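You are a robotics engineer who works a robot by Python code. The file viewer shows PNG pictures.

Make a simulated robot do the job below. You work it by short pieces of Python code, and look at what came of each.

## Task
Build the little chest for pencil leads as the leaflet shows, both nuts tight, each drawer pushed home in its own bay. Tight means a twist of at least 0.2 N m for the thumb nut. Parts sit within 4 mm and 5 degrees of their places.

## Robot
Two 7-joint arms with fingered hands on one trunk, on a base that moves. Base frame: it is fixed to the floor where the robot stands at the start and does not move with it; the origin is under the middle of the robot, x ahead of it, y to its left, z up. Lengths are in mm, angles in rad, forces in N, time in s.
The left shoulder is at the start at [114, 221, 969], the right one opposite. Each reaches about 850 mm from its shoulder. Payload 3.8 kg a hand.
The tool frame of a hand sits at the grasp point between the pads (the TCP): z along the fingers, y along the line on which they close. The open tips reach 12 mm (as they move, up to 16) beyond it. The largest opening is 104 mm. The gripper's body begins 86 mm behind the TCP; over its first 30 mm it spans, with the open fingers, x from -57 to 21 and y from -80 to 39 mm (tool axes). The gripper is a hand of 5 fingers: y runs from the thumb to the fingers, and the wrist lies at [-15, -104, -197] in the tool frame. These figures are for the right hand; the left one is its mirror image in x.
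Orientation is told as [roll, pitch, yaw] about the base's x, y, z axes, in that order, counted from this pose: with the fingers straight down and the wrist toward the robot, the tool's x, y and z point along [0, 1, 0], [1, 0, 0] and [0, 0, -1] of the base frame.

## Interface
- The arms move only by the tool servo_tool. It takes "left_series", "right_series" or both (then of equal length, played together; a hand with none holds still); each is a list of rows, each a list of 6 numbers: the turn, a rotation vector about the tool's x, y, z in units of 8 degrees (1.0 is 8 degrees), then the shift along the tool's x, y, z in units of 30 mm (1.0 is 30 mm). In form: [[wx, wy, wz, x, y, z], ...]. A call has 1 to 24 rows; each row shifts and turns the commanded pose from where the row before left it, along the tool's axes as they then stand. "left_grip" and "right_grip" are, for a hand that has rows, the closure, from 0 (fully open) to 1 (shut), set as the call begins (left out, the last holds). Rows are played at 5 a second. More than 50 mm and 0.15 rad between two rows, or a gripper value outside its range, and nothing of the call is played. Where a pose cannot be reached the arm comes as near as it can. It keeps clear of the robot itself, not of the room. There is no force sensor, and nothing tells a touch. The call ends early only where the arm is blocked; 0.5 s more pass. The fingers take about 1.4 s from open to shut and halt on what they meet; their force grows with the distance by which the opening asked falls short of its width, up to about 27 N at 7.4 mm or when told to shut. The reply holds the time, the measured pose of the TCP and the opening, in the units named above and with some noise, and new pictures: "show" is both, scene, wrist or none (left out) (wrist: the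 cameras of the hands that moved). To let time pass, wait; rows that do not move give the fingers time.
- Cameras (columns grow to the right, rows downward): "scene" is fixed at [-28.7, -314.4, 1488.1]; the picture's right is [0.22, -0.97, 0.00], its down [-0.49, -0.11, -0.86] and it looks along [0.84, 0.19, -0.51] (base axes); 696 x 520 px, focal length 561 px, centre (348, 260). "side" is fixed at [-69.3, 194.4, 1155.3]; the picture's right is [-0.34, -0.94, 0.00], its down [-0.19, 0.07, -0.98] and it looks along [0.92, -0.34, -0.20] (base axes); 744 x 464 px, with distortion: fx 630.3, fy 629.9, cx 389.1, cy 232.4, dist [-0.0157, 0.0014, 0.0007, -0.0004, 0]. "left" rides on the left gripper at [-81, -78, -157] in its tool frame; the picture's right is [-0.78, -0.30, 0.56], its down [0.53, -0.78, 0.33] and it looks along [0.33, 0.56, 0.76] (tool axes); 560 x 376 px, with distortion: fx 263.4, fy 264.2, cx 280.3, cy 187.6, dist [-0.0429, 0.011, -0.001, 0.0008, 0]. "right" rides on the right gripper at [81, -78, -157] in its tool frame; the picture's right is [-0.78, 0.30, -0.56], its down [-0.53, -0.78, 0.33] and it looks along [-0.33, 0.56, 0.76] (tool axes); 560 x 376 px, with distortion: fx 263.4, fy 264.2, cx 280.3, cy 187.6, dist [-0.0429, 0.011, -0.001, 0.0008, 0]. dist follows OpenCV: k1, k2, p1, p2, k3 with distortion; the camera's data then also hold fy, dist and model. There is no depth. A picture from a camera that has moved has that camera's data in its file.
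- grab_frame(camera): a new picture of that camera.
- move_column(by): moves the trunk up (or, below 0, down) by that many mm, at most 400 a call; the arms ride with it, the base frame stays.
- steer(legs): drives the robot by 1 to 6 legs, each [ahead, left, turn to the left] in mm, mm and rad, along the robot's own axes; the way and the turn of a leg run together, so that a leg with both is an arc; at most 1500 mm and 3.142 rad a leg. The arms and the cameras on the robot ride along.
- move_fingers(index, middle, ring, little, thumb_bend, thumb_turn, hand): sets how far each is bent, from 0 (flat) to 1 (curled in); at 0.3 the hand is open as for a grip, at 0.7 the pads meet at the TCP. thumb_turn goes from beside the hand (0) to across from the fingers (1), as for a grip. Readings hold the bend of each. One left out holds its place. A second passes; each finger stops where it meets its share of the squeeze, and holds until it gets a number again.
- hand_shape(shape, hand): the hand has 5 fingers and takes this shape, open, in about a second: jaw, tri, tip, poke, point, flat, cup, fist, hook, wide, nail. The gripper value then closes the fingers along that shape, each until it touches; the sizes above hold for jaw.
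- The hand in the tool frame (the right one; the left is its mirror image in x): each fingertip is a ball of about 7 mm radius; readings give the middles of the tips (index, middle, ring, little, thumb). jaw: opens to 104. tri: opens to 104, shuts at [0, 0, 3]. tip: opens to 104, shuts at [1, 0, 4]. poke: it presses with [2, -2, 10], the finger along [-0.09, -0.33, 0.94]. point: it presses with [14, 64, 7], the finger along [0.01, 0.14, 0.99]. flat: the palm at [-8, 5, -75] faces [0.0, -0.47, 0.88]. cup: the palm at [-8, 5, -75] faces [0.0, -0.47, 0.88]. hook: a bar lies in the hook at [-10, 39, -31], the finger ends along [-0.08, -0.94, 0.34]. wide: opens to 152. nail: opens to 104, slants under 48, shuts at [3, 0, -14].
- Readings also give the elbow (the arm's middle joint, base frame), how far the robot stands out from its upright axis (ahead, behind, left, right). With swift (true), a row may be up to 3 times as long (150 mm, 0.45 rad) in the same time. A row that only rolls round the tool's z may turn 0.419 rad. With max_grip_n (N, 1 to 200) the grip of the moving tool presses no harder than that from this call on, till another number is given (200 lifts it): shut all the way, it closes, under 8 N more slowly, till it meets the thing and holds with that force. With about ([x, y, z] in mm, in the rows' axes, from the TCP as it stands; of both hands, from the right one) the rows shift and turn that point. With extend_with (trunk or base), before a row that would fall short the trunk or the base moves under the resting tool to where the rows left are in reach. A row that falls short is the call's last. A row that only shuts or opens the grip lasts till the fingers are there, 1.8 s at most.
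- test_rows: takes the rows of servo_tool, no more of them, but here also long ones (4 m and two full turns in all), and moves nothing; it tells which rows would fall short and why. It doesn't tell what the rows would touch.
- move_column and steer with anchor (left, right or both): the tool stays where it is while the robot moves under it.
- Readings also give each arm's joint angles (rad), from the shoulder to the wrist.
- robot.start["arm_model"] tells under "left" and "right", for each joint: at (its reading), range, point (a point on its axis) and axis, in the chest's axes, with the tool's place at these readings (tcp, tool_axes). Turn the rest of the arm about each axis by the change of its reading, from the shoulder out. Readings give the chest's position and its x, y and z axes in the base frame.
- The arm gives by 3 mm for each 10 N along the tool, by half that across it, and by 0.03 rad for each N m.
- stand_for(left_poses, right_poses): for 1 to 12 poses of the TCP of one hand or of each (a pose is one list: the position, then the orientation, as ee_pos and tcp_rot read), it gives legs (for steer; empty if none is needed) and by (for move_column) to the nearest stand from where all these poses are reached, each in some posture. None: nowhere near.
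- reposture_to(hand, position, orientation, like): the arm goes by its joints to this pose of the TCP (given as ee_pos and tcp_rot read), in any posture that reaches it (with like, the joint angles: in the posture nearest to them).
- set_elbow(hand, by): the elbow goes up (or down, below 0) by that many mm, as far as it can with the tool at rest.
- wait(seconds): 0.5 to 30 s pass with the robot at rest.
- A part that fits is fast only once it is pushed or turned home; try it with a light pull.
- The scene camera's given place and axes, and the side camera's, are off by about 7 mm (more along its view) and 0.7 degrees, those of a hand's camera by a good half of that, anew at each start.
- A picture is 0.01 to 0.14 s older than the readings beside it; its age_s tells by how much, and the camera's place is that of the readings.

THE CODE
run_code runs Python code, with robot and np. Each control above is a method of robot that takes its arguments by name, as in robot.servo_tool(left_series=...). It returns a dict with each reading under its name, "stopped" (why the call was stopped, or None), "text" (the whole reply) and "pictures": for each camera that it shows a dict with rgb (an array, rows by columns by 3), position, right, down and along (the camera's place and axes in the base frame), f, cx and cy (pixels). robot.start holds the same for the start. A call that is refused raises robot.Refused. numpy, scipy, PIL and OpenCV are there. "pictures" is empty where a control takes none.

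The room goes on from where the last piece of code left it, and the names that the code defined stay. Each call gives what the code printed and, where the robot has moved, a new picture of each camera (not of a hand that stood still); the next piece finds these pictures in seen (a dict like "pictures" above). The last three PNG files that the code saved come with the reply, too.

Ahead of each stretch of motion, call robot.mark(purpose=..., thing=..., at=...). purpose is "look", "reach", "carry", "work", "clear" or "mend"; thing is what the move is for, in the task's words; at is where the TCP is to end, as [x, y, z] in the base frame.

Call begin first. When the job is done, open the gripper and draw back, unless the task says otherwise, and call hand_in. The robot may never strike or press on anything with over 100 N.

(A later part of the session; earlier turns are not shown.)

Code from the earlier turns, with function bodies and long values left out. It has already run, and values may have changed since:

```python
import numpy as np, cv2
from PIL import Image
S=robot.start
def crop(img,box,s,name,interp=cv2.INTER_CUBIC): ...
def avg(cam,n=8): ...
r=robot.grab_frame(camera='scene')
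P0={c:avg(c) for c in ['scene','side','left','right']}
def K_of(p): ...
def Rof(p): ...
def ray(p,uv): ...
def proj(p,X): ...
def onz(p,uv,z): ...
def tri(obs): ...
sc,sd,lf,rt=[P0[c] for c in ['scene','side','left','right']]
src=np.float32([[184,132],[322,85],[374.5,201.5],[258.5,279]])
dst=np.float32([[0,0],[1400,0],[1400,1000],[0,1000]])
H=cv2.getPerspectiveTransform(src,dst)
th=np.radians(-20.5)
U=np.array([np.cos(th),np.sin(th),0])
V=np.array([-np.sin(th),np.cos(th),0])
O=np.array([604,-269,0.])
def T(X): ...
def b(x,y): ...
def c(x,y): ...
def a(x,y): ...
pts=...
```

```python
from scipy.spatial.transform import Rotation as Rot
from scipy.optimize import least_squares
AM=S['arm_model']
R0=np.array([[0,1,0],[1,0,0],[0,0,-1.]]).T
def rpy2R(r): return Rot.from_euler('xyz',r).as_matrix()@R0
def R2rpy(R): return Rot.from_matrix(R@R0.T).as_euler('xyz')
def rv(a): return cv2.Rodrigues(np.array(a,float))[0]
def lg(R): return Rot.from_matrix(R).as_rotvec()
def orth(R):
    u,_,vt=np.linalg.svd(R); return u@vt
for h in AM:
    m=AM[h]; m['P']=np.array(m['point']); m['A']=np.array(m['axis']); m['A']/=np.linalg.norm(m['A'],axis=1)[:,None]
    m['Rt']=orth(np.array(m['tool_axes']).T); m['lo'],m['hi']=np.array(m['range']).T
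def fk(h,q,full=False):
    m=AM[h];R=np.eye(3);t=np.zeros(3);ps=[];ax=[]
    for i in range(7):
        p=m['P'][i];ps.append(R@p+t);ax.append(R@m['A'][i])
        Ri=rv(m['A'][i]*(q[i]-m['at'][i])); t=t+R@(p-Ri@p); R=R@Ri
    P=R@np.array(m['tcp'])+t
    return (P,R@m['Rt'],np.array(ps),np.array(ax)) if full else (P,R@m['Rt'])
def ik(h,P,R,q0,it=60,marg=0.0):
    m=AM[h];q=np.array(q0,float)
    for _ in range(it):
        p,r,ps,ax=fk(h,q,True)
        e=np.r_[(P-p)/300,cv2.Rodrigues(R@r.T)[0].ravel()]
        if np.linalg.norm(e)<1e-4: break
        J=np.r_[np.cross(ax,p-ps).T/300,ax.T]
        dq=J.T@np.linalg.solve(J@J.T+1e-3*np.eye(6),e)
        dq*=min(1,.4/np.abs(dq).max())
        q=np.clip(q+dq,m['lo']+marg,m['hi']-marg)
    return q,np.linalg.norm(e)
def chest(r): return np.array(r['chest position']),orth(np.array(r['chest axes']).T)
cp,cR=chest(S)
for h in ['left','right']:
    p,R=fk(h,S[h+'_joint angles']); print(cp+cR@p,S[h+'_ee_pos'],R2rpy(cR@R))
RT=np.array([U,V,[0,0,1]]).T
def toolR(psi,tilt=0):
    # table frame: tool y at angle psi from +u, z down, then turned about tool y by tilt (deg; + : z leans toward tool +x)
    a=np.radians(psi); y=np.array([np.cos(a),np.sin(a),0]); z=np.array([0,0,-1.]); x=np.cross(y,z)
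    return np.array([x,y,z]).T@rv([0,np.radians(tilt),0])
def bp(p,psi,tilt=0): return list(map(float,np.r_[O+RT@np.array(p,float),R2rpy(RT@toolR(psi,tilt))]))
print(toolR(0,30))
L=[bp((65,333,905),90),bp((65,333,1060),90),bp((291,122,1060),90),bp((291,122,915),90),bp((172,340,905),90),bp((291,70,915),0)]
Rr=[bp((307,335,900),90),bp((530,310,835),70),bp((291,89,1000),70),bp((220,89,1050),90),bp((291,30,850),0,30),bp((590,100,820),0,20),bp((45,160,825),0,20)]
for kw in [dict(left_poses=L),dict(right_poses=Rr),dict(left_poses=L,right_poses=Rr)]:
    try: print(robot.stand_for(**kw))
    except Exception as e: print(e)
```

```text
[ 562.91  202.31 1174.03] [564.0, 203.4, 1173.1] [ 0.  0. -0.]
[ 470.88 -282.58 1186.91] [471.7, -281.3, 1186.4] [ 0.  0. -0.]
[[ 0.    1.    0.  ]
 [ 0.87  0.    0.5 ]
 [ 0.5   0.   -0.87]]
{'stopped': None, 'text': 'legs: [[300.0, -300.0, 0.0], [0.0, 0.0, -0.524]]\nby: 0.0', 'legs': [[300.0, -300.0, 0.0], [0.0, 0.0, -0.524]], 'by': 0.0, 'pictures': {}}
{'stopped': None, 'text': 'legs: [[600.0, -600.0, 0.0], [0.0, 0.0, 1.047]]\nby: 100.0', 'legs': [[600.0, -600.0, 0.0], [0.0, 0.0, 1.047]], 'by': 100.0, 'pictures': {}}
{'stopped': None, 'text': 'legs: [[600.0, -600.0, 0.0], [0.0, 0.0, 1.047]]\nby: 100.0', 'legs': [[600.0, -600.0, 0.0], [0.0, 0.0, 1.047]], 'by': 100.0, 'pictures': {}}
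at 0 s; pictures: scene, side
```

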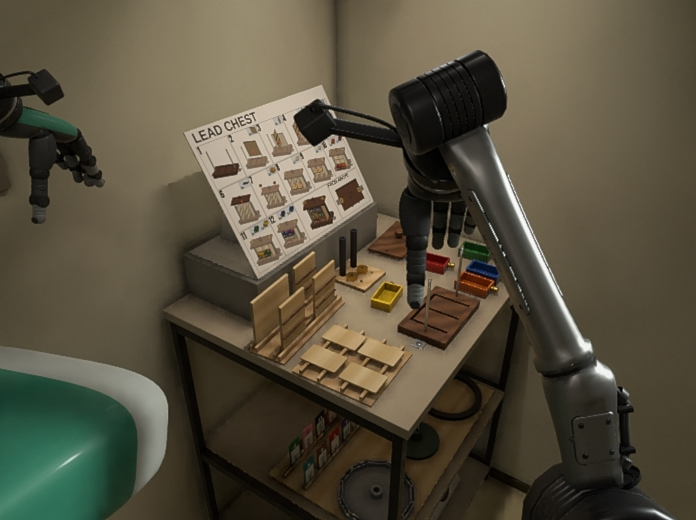

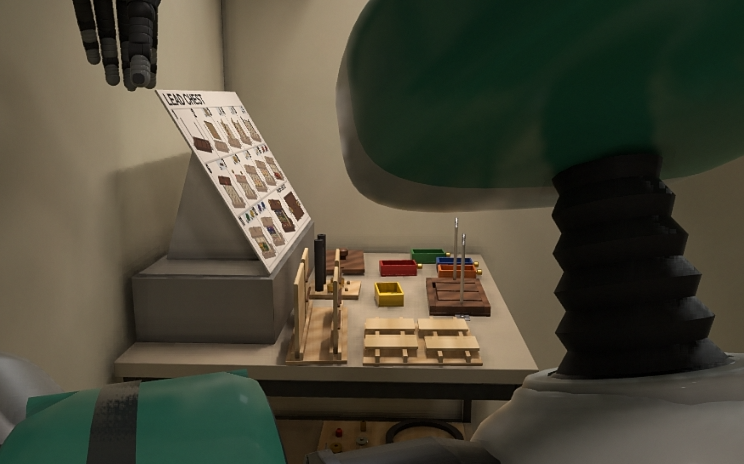

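```python
rng=np.random.default_rng(0)
def best_ik(h,P,R,n=6,seeds=()):
    m=AM[h];out=[]
    sg=1 if h=='left' else -1
    base=[np.array([1.3,.6,-1.0,1.3,1.3*sg,-1.0*sg,0.6 if h=='left' else -2.5])]+list(seeds)
    for i in range(n):
        q0=base[i] if i<len(base) else np.clip(base[0]+rng.normal(0,1,7),m['lo'],m['hi'])
        q,e=ik(h,P,R,q0,marg=.12)
        if e<1e-3:
            out.append((min(np.r_[q-m['lo'],m['hi']-q]),q))
    return max(out,key=lambda t:t[0]) if out else (None,None)
def chestT(u,v,hd,z,bow,x):
    Rz=rv([0,0,np.radians(hd)]); return np.array([u,v,0])+Rz@np.array([x,0,z]),Rz@rv([0,bow,0])
poses=[('left',(65,333,905),90,0),('left',(65,333,1000),90,0),('left',(291,122,1060),90,0),('left',(291,122,915),90,0),('left',(172,340,905),90,0),('left',(291,70,915),0,0),('left',(240,70,915),180,0),
('right',(65,333,905),90,0),('right',(172,340,905),90,0),('right',(291,70,915),0,0),('right',(291,70,1060),0,0),('right',(240,70,915),180,0),
('right',(307,335,900),90,0),('right',(530,310,835),70,0),('right',(220,89,1050),90,0),('right',(220,89,940),0,0),('right',(220,89,940),180,0),('right',(291,30,850),0,30),('right',(590,100,820),0,20),('right',(45,160,825),0,20),('right',(570,480,820),0,0)]
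for st in [(112,-340,80,1100,.38,76),(112,-340,80,1200,.2,40),(170,-350,85,1150,.38,76)]:
    c0,Rc=chestT(*st); print(st)
    for h,p,psi,t in poses:
        mg,q=best_ik(h,Rc.T@(np.array(p)-c0),Rc.T@toolR(psi,t))
        print(' ',h,p,psi,t,None if q is None else (round(mg,2),q,c0+Rc@fk(h,q,True)[2][3]))
```

```text
(112, -340, 80, 1100, 0.38, 76)
  left (65, 333, 905) 90 0 (np.float64(0.61), array([ 1.86,  0.8 , -1.42,  1.76,  0.94, -1.4 ,  1.15]), array([-232.99,   63.22, 1070.26]))
  left (65, 333, 1000) 90 0 (np.float64(0.62), array([ 2.27,  0.77, -1.66,  1.7 ,  1.24, -1.39,  1.13]), array([-227.87,   56.91, 1155.19]))
  left (291, 122, 1060) 90 0 (np.float64(0.12), array([ 2.28,  0.1 , -1.36,  1.71,  1.29, -1.89,  1.69]), array([ -39.43,   80.86, 1187.12]))
  left (291, 122, 915) 90 0 (np.float64(0.25), array([ 2.05,  0.13, -1.57,  1.86,  1.05, -1.76,  1.85]), array([ -43.15,   98.52, 1113.36]))
  left (172, 340, 905) 90 0 (np.float64(0.46), array([ 1.72,  0.42, -1.22,  1.52,  0.75, -1.55,  1.14]), array([-132.33,   94.53, 1032.57]))
  left (291, 70, 915) 0 0 (np.float64(0.52), array([ 1.58,  0.38, -1.15,  1.99,  1.29, -1.31,  0.09]), array([-121.2 ,   86.57,  995.02]))
  left (240, 70, 915) 180 0 None
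  right (65, 333, 905) 90 0 (np.float64(0.29), array([ 1.95, -0.11, -1.51,  1.06, -2.15,  1.28, -2.07]), array([ 339.25,   26.04, 1087.  ]))
  right (172, 340, 905) 90 0 (np.float64(0.61), array([ 1.92,  0.21, -1.48,  1.31, -2.15,  1.27, -2.15]), array([ 430.22,   14.78, 1078.74]))
  right (291, 70, 915) 0 0 (np.float64(0.23), array([ 2.56,  0.39, -2.02,  2.1 , -1.31,  1.78, -0.24]), array([ 474.71,  -47.61, 1234.3 ]))
  right (291, 70, 1060) 0 0 None
  right (240, 70, 915) 180 0 (np.float64(0.12), array([ 1.02,  0.41, -0.43,  2.13,  1.41, -1.89, -0.55]), array([ 485.98, -104.45,  883.02]))
  right (307, 335, 900) 90 0 (np.float64(0.71), array([ 1.97,  0.56, -1.56,  1.48, -2.03,  1.13, -2.29]), array([ 522.64,  -30.46, 1090.06]))
  right (530, 310, 835) 70 0 (np.float64(0.69), array([ 2.06,  0.9 , -1.88,  1.46, -2.  ,  0.91, -2.21]), array([ 593.2 , -104.52, 1098.35]))
  right (220, 89, 1050) 90 0 (np.float64(0.26), array([ 2.34,  0.7 , -1.36,  2.26, -1.68,  1.62, -1.76]), array([ 551.75,  -78.19, 1182.4 ]))
  right (220, 89, 940) 0 0 (np.float64(0.12), array([ 2.48,  0.18, -1.88,  1.87, -1.24,  1.89, -0.21]), array([ 418.59,  -19.28, 1226.27]))
  right (220, 89, 940) 180 0 None
  right (291, 30, 850) 0 30 None
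  right (590, 100, 820) 0 20 (np.float64(0.28), array([ 0.71,  1.4 , -0.56,  2.23, -2.55,  1.61, -0.87]), array([ 637.62, -272.1 , 1030.83]))
  right (45, 160, 825) 0 20 None
  right (570, 480, 820) 0 0 None
(112, -340, 80, 1200, 0.2, 40)
  left (65, 333, 905) 90 0 (np.float64(0.82), array([ 1.52,  0.7 , -1.49,  1.56,  0.79, -1.19,  1.17]), array([-215.27,   36.13, 1134.48]))
  left (65, 333, 1000) 90 0 (np.float64(0.67), array([ 2.03,  0.7 , -1.9 ,  1.6 ,  1.15, -1.12,  1.23]), array([-214.09,   37.73, 1245.01]))
  left (291, 122, 1060) 90 0 (np.float64(0.22), array([ 1.86,  0.12, -1.47,  1.74,  1.04, -1.79,  1.7 ]), array([ -48.04,   64.67, 1222.55]))
  left (291, 122, 915) 90 0 (np.float64(0.38), array([ 1.64,  0.12, -1.68,  1.73,  0.79, -1.63,  1.81]), array([ -47.94,   63.1 , 1149.67]))
  left (172, 340, 905) 90 0 (np.float64(0.71), array([ 1.44,  0.36, -1.34,  1.3 ,  0.66, -1.3 ,  1.15]), array([-118.53,   55.23, 1105.53]))
  left (291, 70, 915) 0 0 (np.float64(0.67), array([ 1.27,  0.4 , -1.29,  1.84,  1.19, -1.11, -0.07]), array([-135.94,   37.25, 1065.71]))
  left (240, 70, 915) 180 0 None
  right (65, 333, 905) 90 0 (np.float64(0.17), array([ 1.61, -0.23, -1.62,  0.76, -2.21,  1.04, -2.14]), array([ 297.83,  -14.63, 1145.33]))
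  right (172, 340, 905) 90 0 (np.float64(0.51), array([ 1.6 ,  0.11, -1.58,  1.05, -2.22,  1.04, -2.19]), array([ 395.41,  -16.39, 1141.39]))
  right (291, 70, 915) 0 0 (np.float64(0.12), array([ 1.88,  0.42, -1.91,  1.95, -1.73,  1.89, -0.23]), array([ 483.8 ,  -43.9 , 1213.84]))
  right (291, 70, 1060) 0 0 (np.float64(0.12), array([ 2.36,  0.41, -1.94,  1.97, -1.33,  1.89, -0.37]), array([ 474.71,  -82.47, 1338.05]))
  right (240, 70, 915) 180 0 None
  right (307, 335, 900) 90 0 (np.float64(0.64), array([ 1.81,  0.41, -1.92,  1.24, -1.94,  0.79, -2.24]), array([ 481.31,  -41.65, 1191.89]))
  right (530, 310, 835) 70 0 (np.float64(0.69), array([ 1.47,  0.73, -1.56,  1.12, -2.17,  0.8 , -2.31]), array([ 552.43, -106.98, 1122.14]))
  right (220, 89, 1050) 90 0 (np.float64(0.22), array([ 2.44,  0.65, -1.99,  2.3 , -1.84,  1.16, -1.59]), array([ 531.25, -127.84, 1337.04]))
  right (220, 89, 940) 0 0 (np.float64(0.12), array([ 1.95,  0.17, -1.89,  1.76, -1.57,  1.89, -0.21]), array([ 415.51,  -19.6 , 1235.91]))
  right (220, 89, 940) 180 0 None
  right (291, 30, 850) 0 30 (np.float64(0.27), array([-0.21, -0.12, -0.64,  2.25,  2.03,  1.61, -1.3 ]), array([ 276.8 , -383.92,  918.74]))
  right (590, 100, 820) 0 20 (np.float64(0.22), array([ 0.24, -0.06,  0.28,  1.95,  2.64,  1.38, -1.98]), array([ 342.31, -261.16,  901.39]))
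  right (45, 160, 825) 0 20 None
  right (570, 480, 820) 0 0 None
(170, -350, 85, 1150, 0.38, 76)
  left (65, 333, 905) 90 0 (np.float64(0.83), array([ 1.92,  0.79, -1.62,  1.69,  0.96, -1.17,  1.13]), array([-206.54,   23.51, 1126.44]))
  left (65, 333, 1000) 90 0 (np.float64(0.65), array([ 1.99,  0.78, -1.44,  1.67,  1.07, -1.36,  1.  ]), array([-204.06,   25.07, 1147.26]))
  left (291, 122, 1060) 90 0 (np.float64(0.12), array([ 2.1 ,  0.19, -1.33,  1.89,  1.13, -1.89,  1.65]), array([ -40.71,   71.03, 1184.71]))
  left (291, 122, 915) 90 0 (np.float64(0.12), array([ 1.62,  0.19, -1.38,  1.96,  0.64, -1.89,  1.61]), array([ -43.46,   61.03, 1045.34]))
  left (172, 340, 905) 90 0 (np.float64(0.6), array([ 1.64,  0.44, -1.25,  1.49,  0.71, -1.41,  1.08]), array([-115.41,   55.34, 1060.27]))
  left (291, 70, 915) 0 0 (np.float64(0.49), array([ 2.05,  0.53, -1.73,  2.03,  1.59, -0.79,  0.01]), array([-138.51,   57.47, 1157.21]))
  left (240, 70, 915) 180 0 None
  right (65, 333, 905) 90 0 (np.float64(0.22), array([ 1.87, -0.18, -1.56,  0.92, -2.22,  1.22, -2.02]), array([ 342.57,   30.11, 1113.66]))
  right (172, 340, 905) 90 0 (np.float64(0.57), array([ 1.85,  0.17, -1.52,  1.25, -2.24,  1.23, -2.05]), array([ 445.58,   31.66, 1106.71]))
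  right (291, 70, 915) 0 0 (np.float64(0.12), array([ 2.26,  0.35, -1.91,  2.03, -1.43,  1.89, -0.05]), array([ 496.65,    9.16, 1213.17]))
  right (291, 70, 1060) 0 0 (np.float64(0.12), array([ 2.77,  0.32, -1.96,  1.95, -1.04,  1.89, -0.3 ]), array([ 484.73,  -60.34, 1336.29]))
  right (240, 70, 915) 180 0 (np.float64(0.12), array([ 0.83,  0.29, -0.42,  2.15,  1.15, -1.89, -0.6 ]), array([ 485.21, -115.86,  892.46]))
  right (307, 335, 900) 90 0 (np.float64(0.63), array([ 1.78,  0.55, -1.44,  1.5 , -2.23,  1.19, -2.2 ]), array([ 549.31,   -7.69, 1093.2 ]))
  right (530, 310, 835) 70 0 (np.float64(0.54), array([ 1.57,  0.95, -1.35,  1.54, -2.32,  1.07, -2.14]), array([ 635.74,  -94.59, 1070.11]))
  right (220, 89, 1050) 90 0 (np.float64(0.23), array([ 2.66,  0.59, -1.78,  2.28, -1.65,  1.35, -1.52]), array([ 555.71,  -69.53, 1299.19]))
  right (220, 89, 940) 0 0 (np.float64(0.25), array([ 2.71, -0.1 , -2.2 ,  1.78, -0.96,  1.53, -0.26]), array([ 366.53,  -32.69, 1321.84]))
  right (220, 89, 940) 180 0 None
  right (291, 30, 850) 0 30 (np.float64(0.19), array([ 2.25,  0.1 , -2.17,  2.33, -1.78,  1.76,  0.72]), array([ 430.05,   26.2 , 1206.94]))
  right (590, 100, 820) 0 20 (np.float64(0.25), array([ 1.14,  1.42, -1.19,  2.27, -2.61,  1.61, -0.6 ]), array([ 688.36, -224.68, 1090.93]))
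  right (45, 160, 825) 0 20 None
  right (570, 480, 820) 0 0 None
at 0 s; pictures: none, as the robot has not moved
```

```python
for uv in [(67,370),(55,352),(10,338)]: print([onz(rt,uv,z) for z in (100,250,400)])
LOG=[]
def show(r,keys=('t','left_ee_pos','left_tcp_rot','right_ee_pos','right_tcp_rot','left_elbow','right_elbow','left_joint angles','right_joint angles','robot x, y, heading','stands out','chest position','chest axes','trunk travel left (down, up)','stopped')):
    for k in keys: print(k,r.get(k))
robot.mark(purpose='reach',thing='back panel',at=[564,203,1373])
r=robot.move_column(by=200); print(r['text'])
P1={c:avg(c,4) for c in ['scene','side','left','right']}
for c in P1: print(c,P1[c]['position'],P1[c]['along'])
```

```text
[array([ 179.41, -255.49,  100.  ]), array([ 205.4 , -248.86,  250.  ]), array([ 231.38, -242.23,  400.  ])]
[array([ 214.73, -192.44,  100.  ]), array([ 236.45, -193.41,  250.  ]), array([ 258.17, -194.38,  400.  ])]
[array([213.84, -57.48, 100.  ]), array([235.67, -74.73, 250.  ]), array([257.5 , -91.98, 400.  ])]
t: 3.0
left_ee_pos: [564.7, 202.9, 1371.7]
left_tcp_rot: [0.001, -0.004, 0.001]
left_gripper_width: 103.7
left_shape: jaw
left_bend: [0.3, 0.3, 0.3, 0.3, 0.3, 0.97]
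left_fingertips: [[-6.2, 57.8, 2.2], [11.0, 58.6, 4.6], [28.2, 60.7, 0.3], [42.9, 56.9, -19.8], [-0.1, -59.2, 2.3]]
left_joint angles: [1.948, 0.393, -0.705, 1.084, 0.885, -1.981, 0.394]
left_elbow: [294.6, 318.3, 1300.9]
right_ee_pos: [472.4, -282.6, 1385.1]
right_tcp_rot: [-0.003, 0.002, 0.0]
right_gripper_width: 103.7
right_shape: jaw
right_bend: [0.3, 0.3, 0.3, 0.3, 0.3, 0.97]
right_fingertips: [[6.0, 58.5, 2.5], [-10.7, 58.9, 4.3], [-28.2, 59.3, -0.1], [-43.2, 57.0, -19.2], [0.4, -59.0, 1.8]]
right_joint angles: [2.194, 0.843, -1.093, 1.401, -1.721, 1.946, -2.63]
right_elbow: [210.9, -424.1, 1321.7]
trunk travel left (down, up): [-275.0, 181.0]
robot x, y, heading: [1.8, -2.7, 0.003]
stands out: [642.0, 316.0, 392.0, 497.0]
chest position: [-3.3, -1.0, 1203.3]
chest axes: [[0.9961, 0.0, -0.0884], [0.0, 1.0, 0.0001], [0.0884, -0.0001, 0.9961]]
scene [ -28.7 -314.4 1488.1] [ 0.84  0.19 -0.51]
side [ -69.3  194.4 1155.3] [ 0.92 -0.34 -0.2 ]
left [ 487.7  120.9 1528.1] [ 0.56  0.33 -0.76]
right [ 394.8 -202.  1542.8] [ 0.55 -0.34 -0.76]
at 3 s; pictures: scene, right, left, side
```

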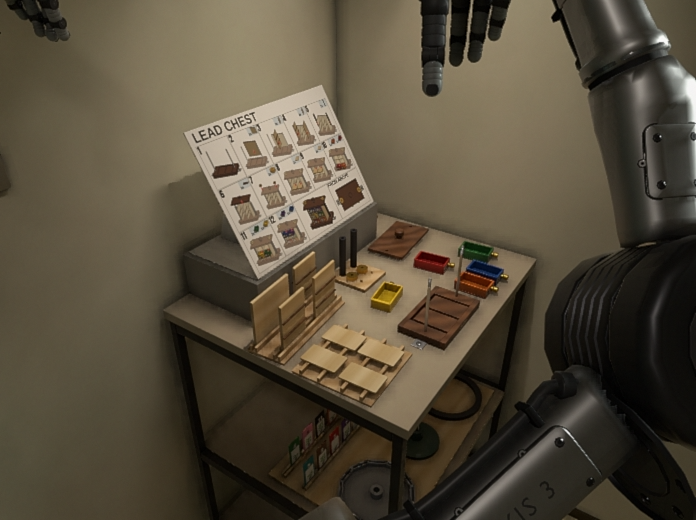

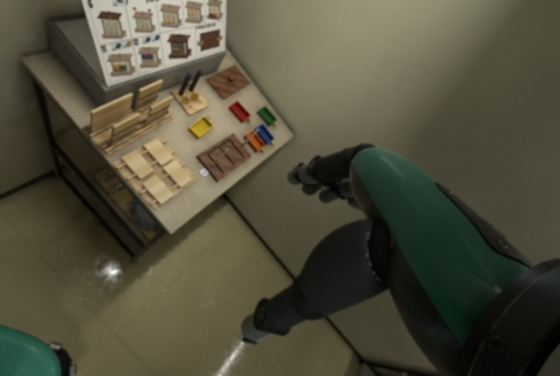

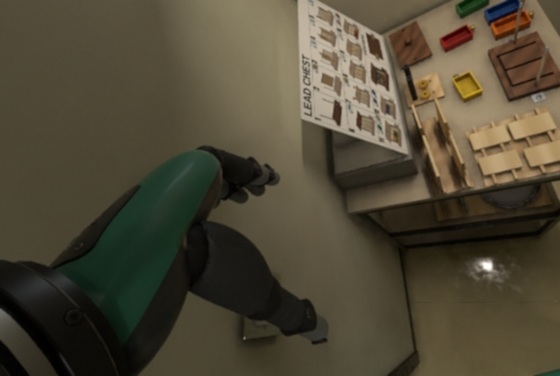

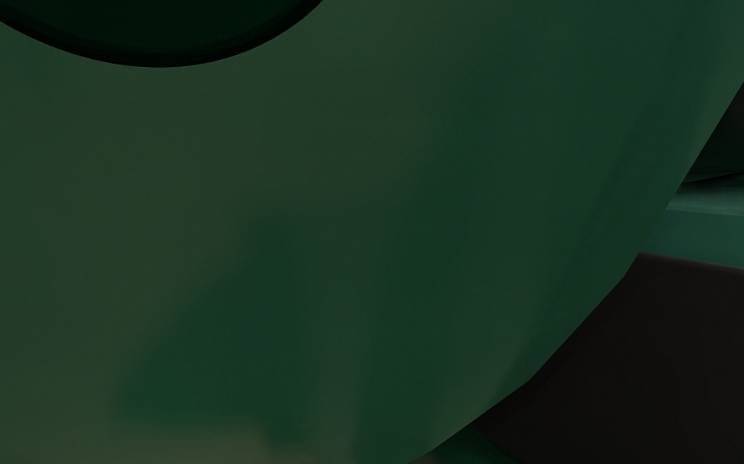

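```python
sc1=avg('scene',16)
w=cv2.warpPerspective(sc1['rgb'],H,(1400,1000),flags=cv2.INTER_LANCZOS4)
Image.fromarray(w).save('a.png')
crop(sc1['rgb'],(320,195,545,365),6,'b.png',cv2.INTER_LANCZOS4)
crop(P1['left']['rgb'],(290,0,560,220),5,'c.png',cv2.INTER_LANCZOS4)
```

```text
at 3 s; pictures: a.png, b.png, c.png
```

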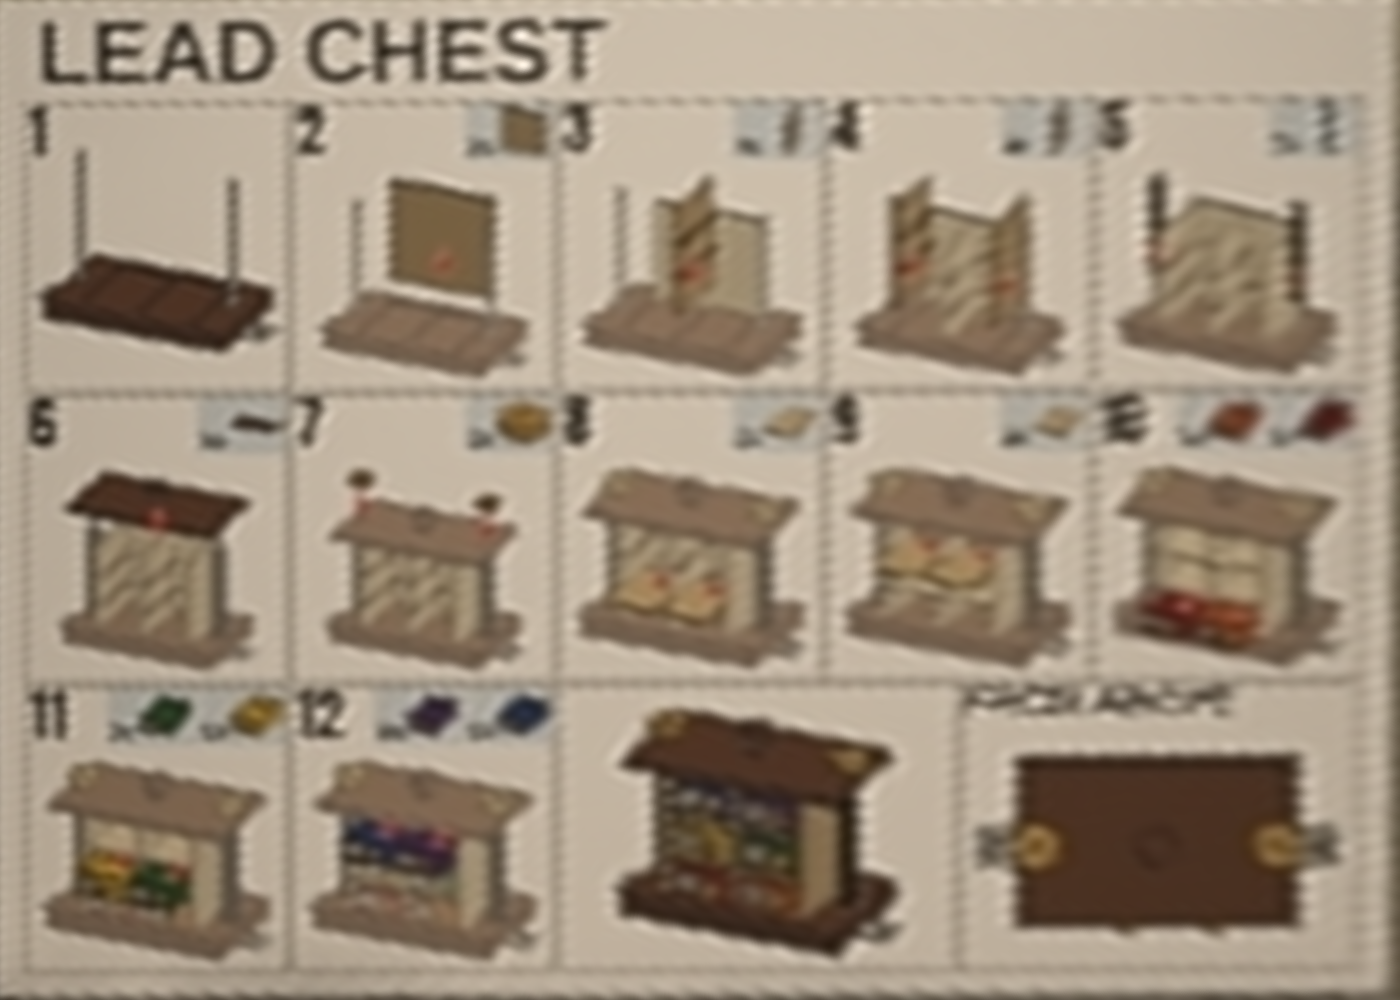

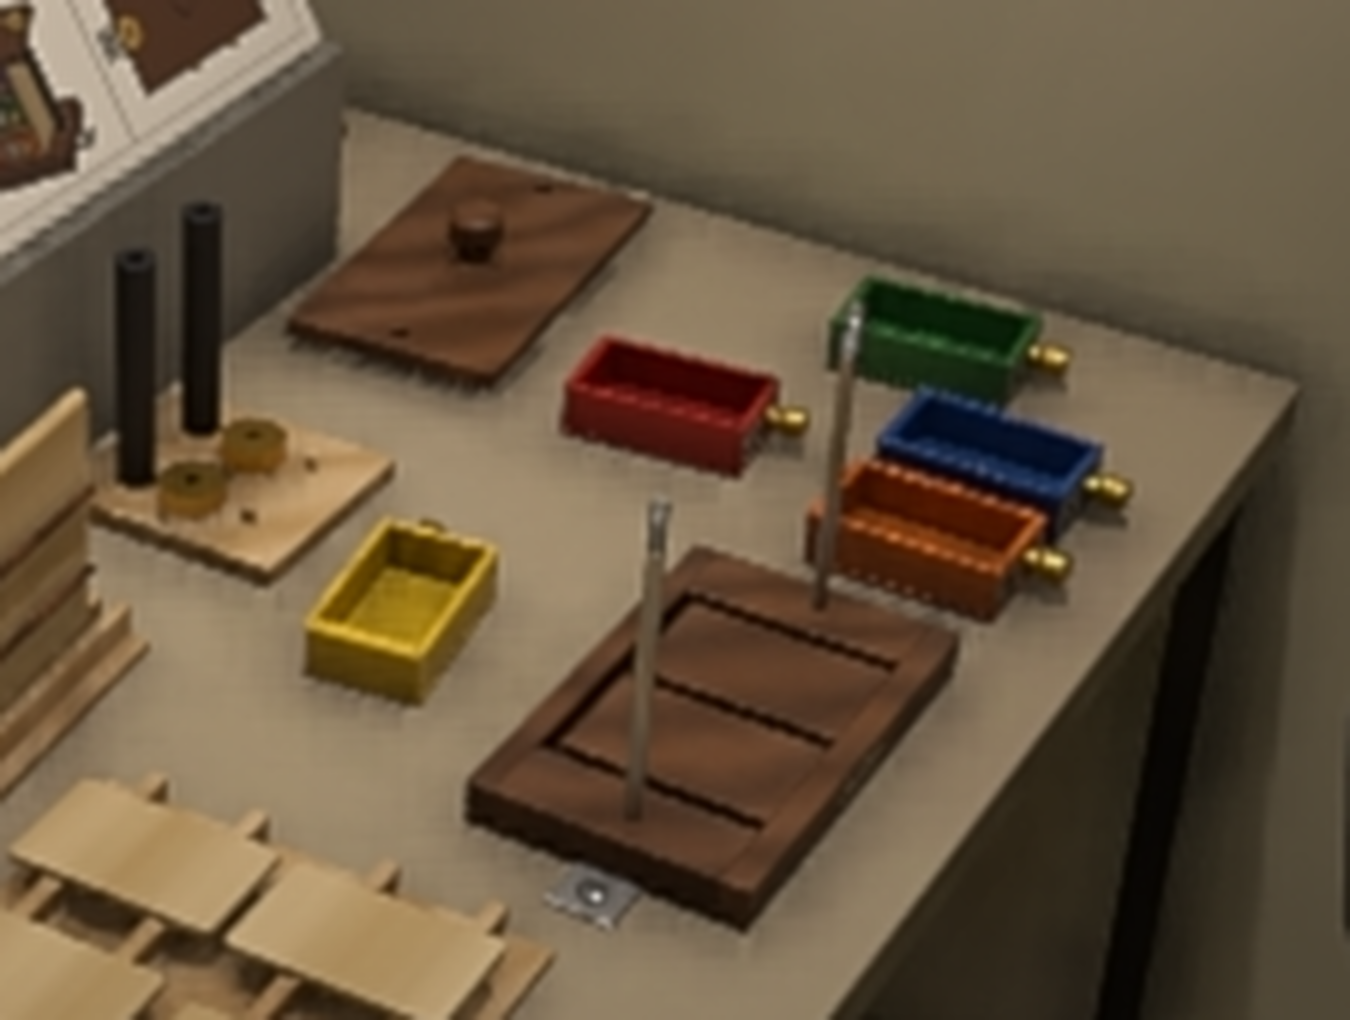

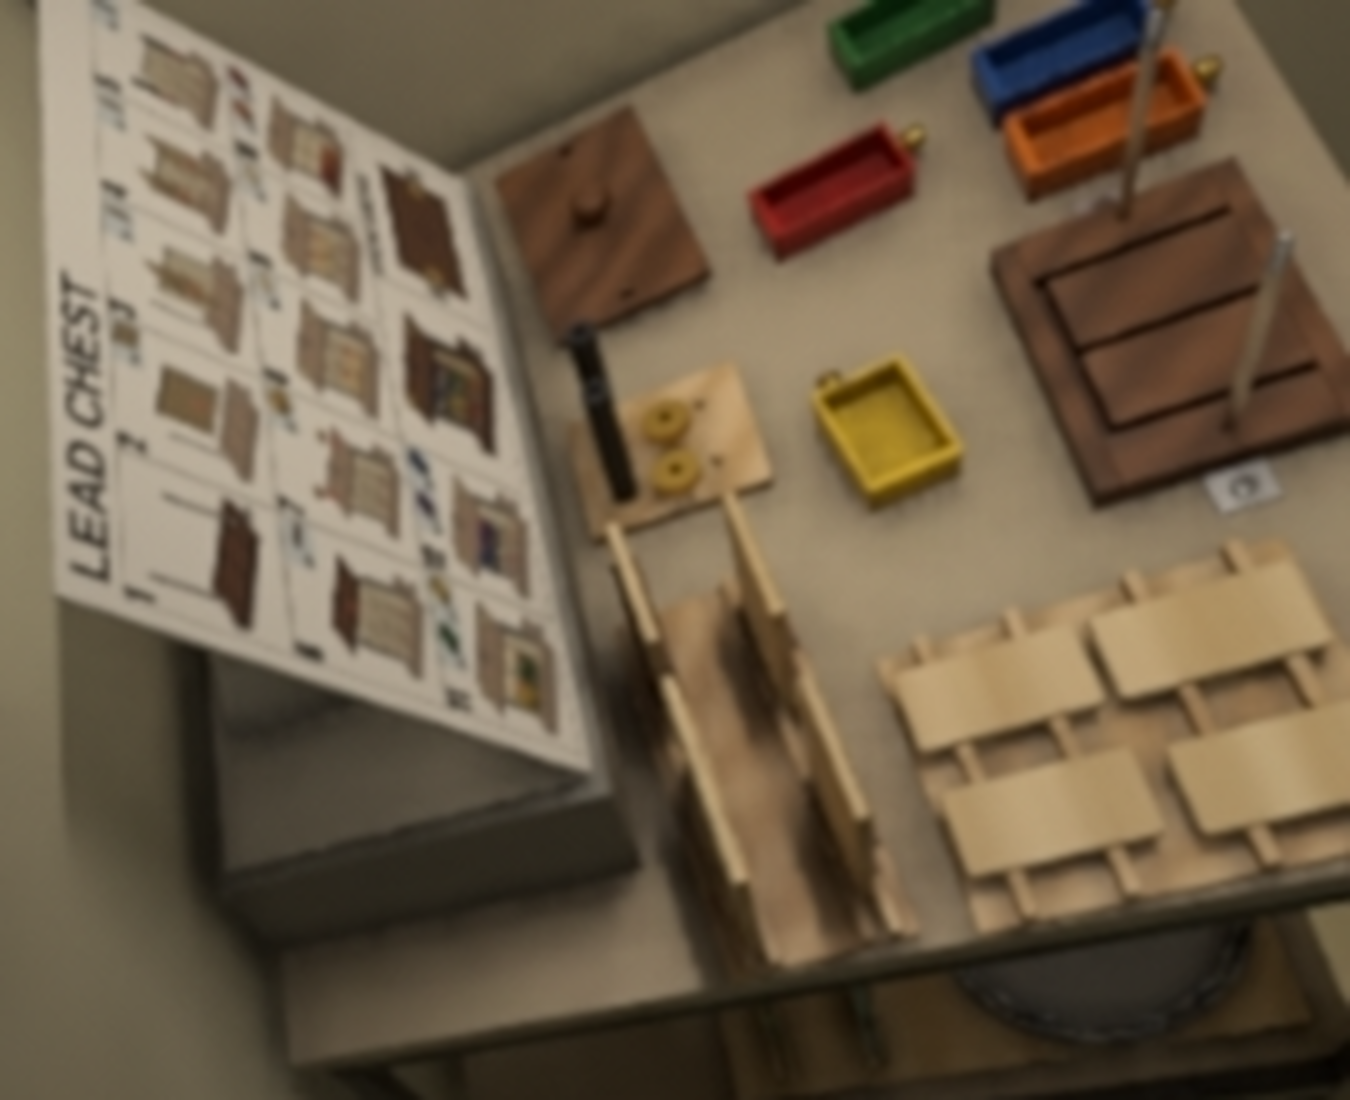

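```python
def leg(a,b):
    # a,b: (u,v,heading deg) in table axes
    t=np.radians(b[2]-a[2]);h=np.radians(a[2]);d=np.array(b[:2],float)-a[:2]
    d=np.array([[np.cos(h),np.sin(h)],[-np.sin(h),np.cos(h)]])@d
    if abs(t)>1e-6:
        M=np.array([[np.sin(t),-(1-np.cos(t))],[1-np.cos(t),np.sin(t)]])/t; d=np.linalg.solve(M,d)
    return [float(d[0]),float(d[1]),float(t)]
a0=(-660,40,20.5);a1=(-290,-340,52);a2=(70,-350,88)
legs=[leg(a0,a1),leg(a1,a2)];print(legs)
robot.mark(purpose='reach',thing='back panel',at=bp((-113,221,1372),90)[:3])
r=robot.steer(legs=legs); print(r['text'])
P2={c:avg(c,6) for c in ['scene','side','left','right']}
for c in P2: print(c,P2[c]['position'],P2[c]['along'])
```

```text
[[74.62309807361738, -531.90710752852, 0.5497787143782138], [115.62288198950417, -347.39584408346246, 0.6283185307179586]]
t: 8.3
left_ee_pos: [574.4, -20.5, 1373.8]
left_tcp_rot: [-0.002, 0.003, 1.174]
left_gripper_width: 103.7
left_shape: jaw
left_bend: [0.3, 0.3, 0.3, 0.3, 0.3, 0.97]
left_fingertips: [[-6.2, 57.8, 2.2], [11.0, 58.6, 4.6], [28.2, 60.7, 0.3], [42.9, 56.9, -19.8], [-0.1, -59.2, 2.3]]
left_joint angles: [1.955, 0.387, -0.707, 1.07, 0.887, -1.984, 0.389]
left_elbow: [367.8, -223.5, 1302.5]
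right_ee_pos: [985.3, -293.3, 1386.0]
right_tcp_rot: [-0.006, -0.002, 1.173]
right_gripper_width: 103.7
right_shape: jaw
right_bend: [0.3, 0.3, 0.3, 0.3, 0.3, 0.97]
right_fingertips: [[6.0, 58.5, 2.5], [-10.7, 58.9, 4.3], [-28.2, 59.3, -0.1], [-43.2, 57.0, -19.2], [0.4, -59.0, 1.8]]
right_joint angles: [2.196, 0.841, -1.093, 1.4, -1.721, 1.948, -2.63]
right_elbow: [1013.5, -586.2, 1320.4]
trunk travel left (down, up): [-275.0, 181.0]
robot x, y, heading: [545.6, -618.2, 1.179]
stands out: [639.0, 361.0, 393.0, 494.0]
chest position: [540.7, -622.7, 1204.1]
chest axes: [[0.3869, 0.918, -0.0869], [-0.9216, 0.3883, -0.0017], [0.0321, 0.0807, 0.9962]]
scene [ -28.7 -314.4 1488.1] [ 0.84  0.19 -0.51]
side [ -69.3  194.4 1155.3] [ 0.92 -0.34 -0.2 ]
left [ 618.9 -123.4 1530.6] [-0.09  0.64 -0.76]
right [ 879.6 -333.2 1544.2] [ 0.53  0.38 -0.76]
at 8 s; pictures: scene, right, left, side
```

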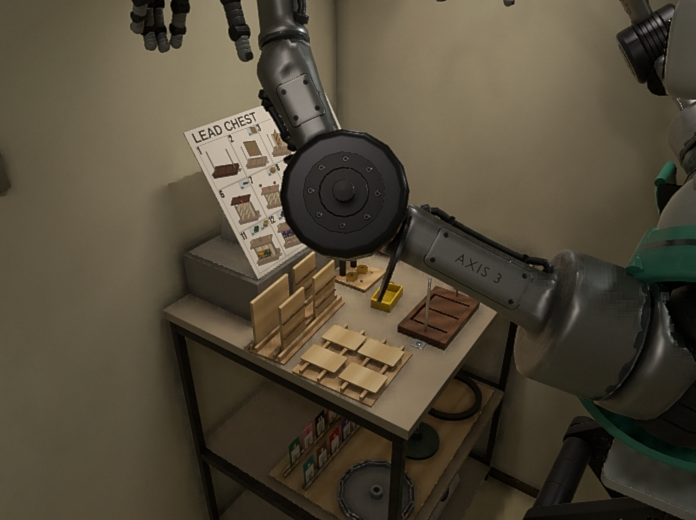

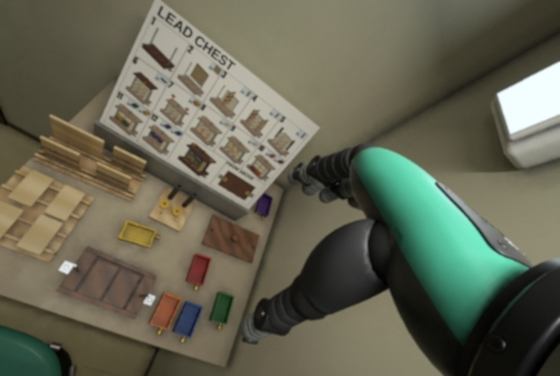

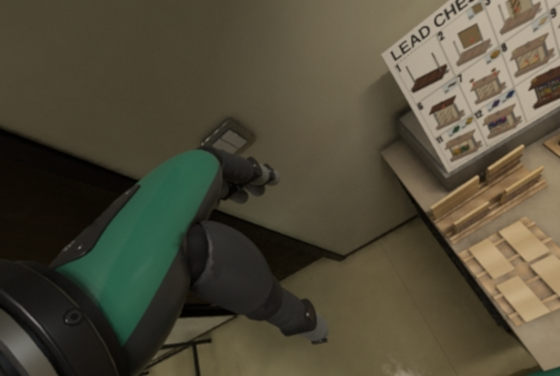

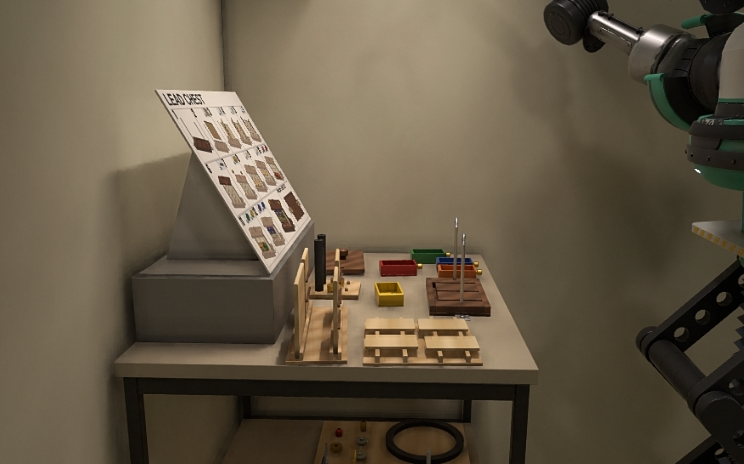

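```python
R_last=r
for i in range(4):
    p=robot.grab_frame(camera='right')['pictures']['right']; print(p['position'],p['along'].tolist(),p['age_s'])
def onu(p,uv,u):
    o,v=ray(p,uv); return T(o+v*(u-T(o)[0])/(v@U))
for uv in [(495,95),(515,168),(520,140),(559,65)]: print([onu(P2['right'],uv,u) for u in (660,580)])
print('purple',T(onz(P2['right'],(263,206),825)))
crop(P2['right']['rgb'],(0,90,300,376),4.5,'a.png',cv2.INTER_LANCZOS4)
crop(P2['left']['rgb'],(370,0,560,330),4,'b.png',cv2.INTER_LANCZOS4)
src=np.float32([[158,-5],[318,126],[246,212],[96,122]])
H2=cv2.getPerspectiveTransform(src,dst)
Image.fromarray(cv2.warpPerspective(P2['right']['rgb'],H2,(1400,1000),flags=cv2.INTER_LANCZOS4)).save('c.png')
```

```text
[ 879.6 -333.2 1544.2] [0.5274, 0.3816, -0.7591] 0.028
[ 879.6 -333.2 1544.2] [0.5274, 0.3816, -0.7591] 0.028
[ 879.6 -333.2 1544.2] [0.5274, 0.3816, -0.7591] 0.028
[ 879.6 -333.2 1544.2] [0.5274, 0.3816, -0.7591] 0.028
[array([ 660.  ,  512.26, 1466.32]), array([ 580.  ,  411.91, 1482.74])]
[array([ 660.  ,  343.72, 1463.51]), array([ 580.  ,  278.91, 1480.53])]
[array([ 660.  ,  390.6 , 1478.46]), array([ 580.  ,  315.9 , 1492.32])]
[array([ 660.  ,  506.46, 1549.79]), array([ 580.  ,  407.33, 1548.61])]
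purple [582.55 448.4  825.  ]
at 8 s; pictures: a.png, b.png, c.png
```

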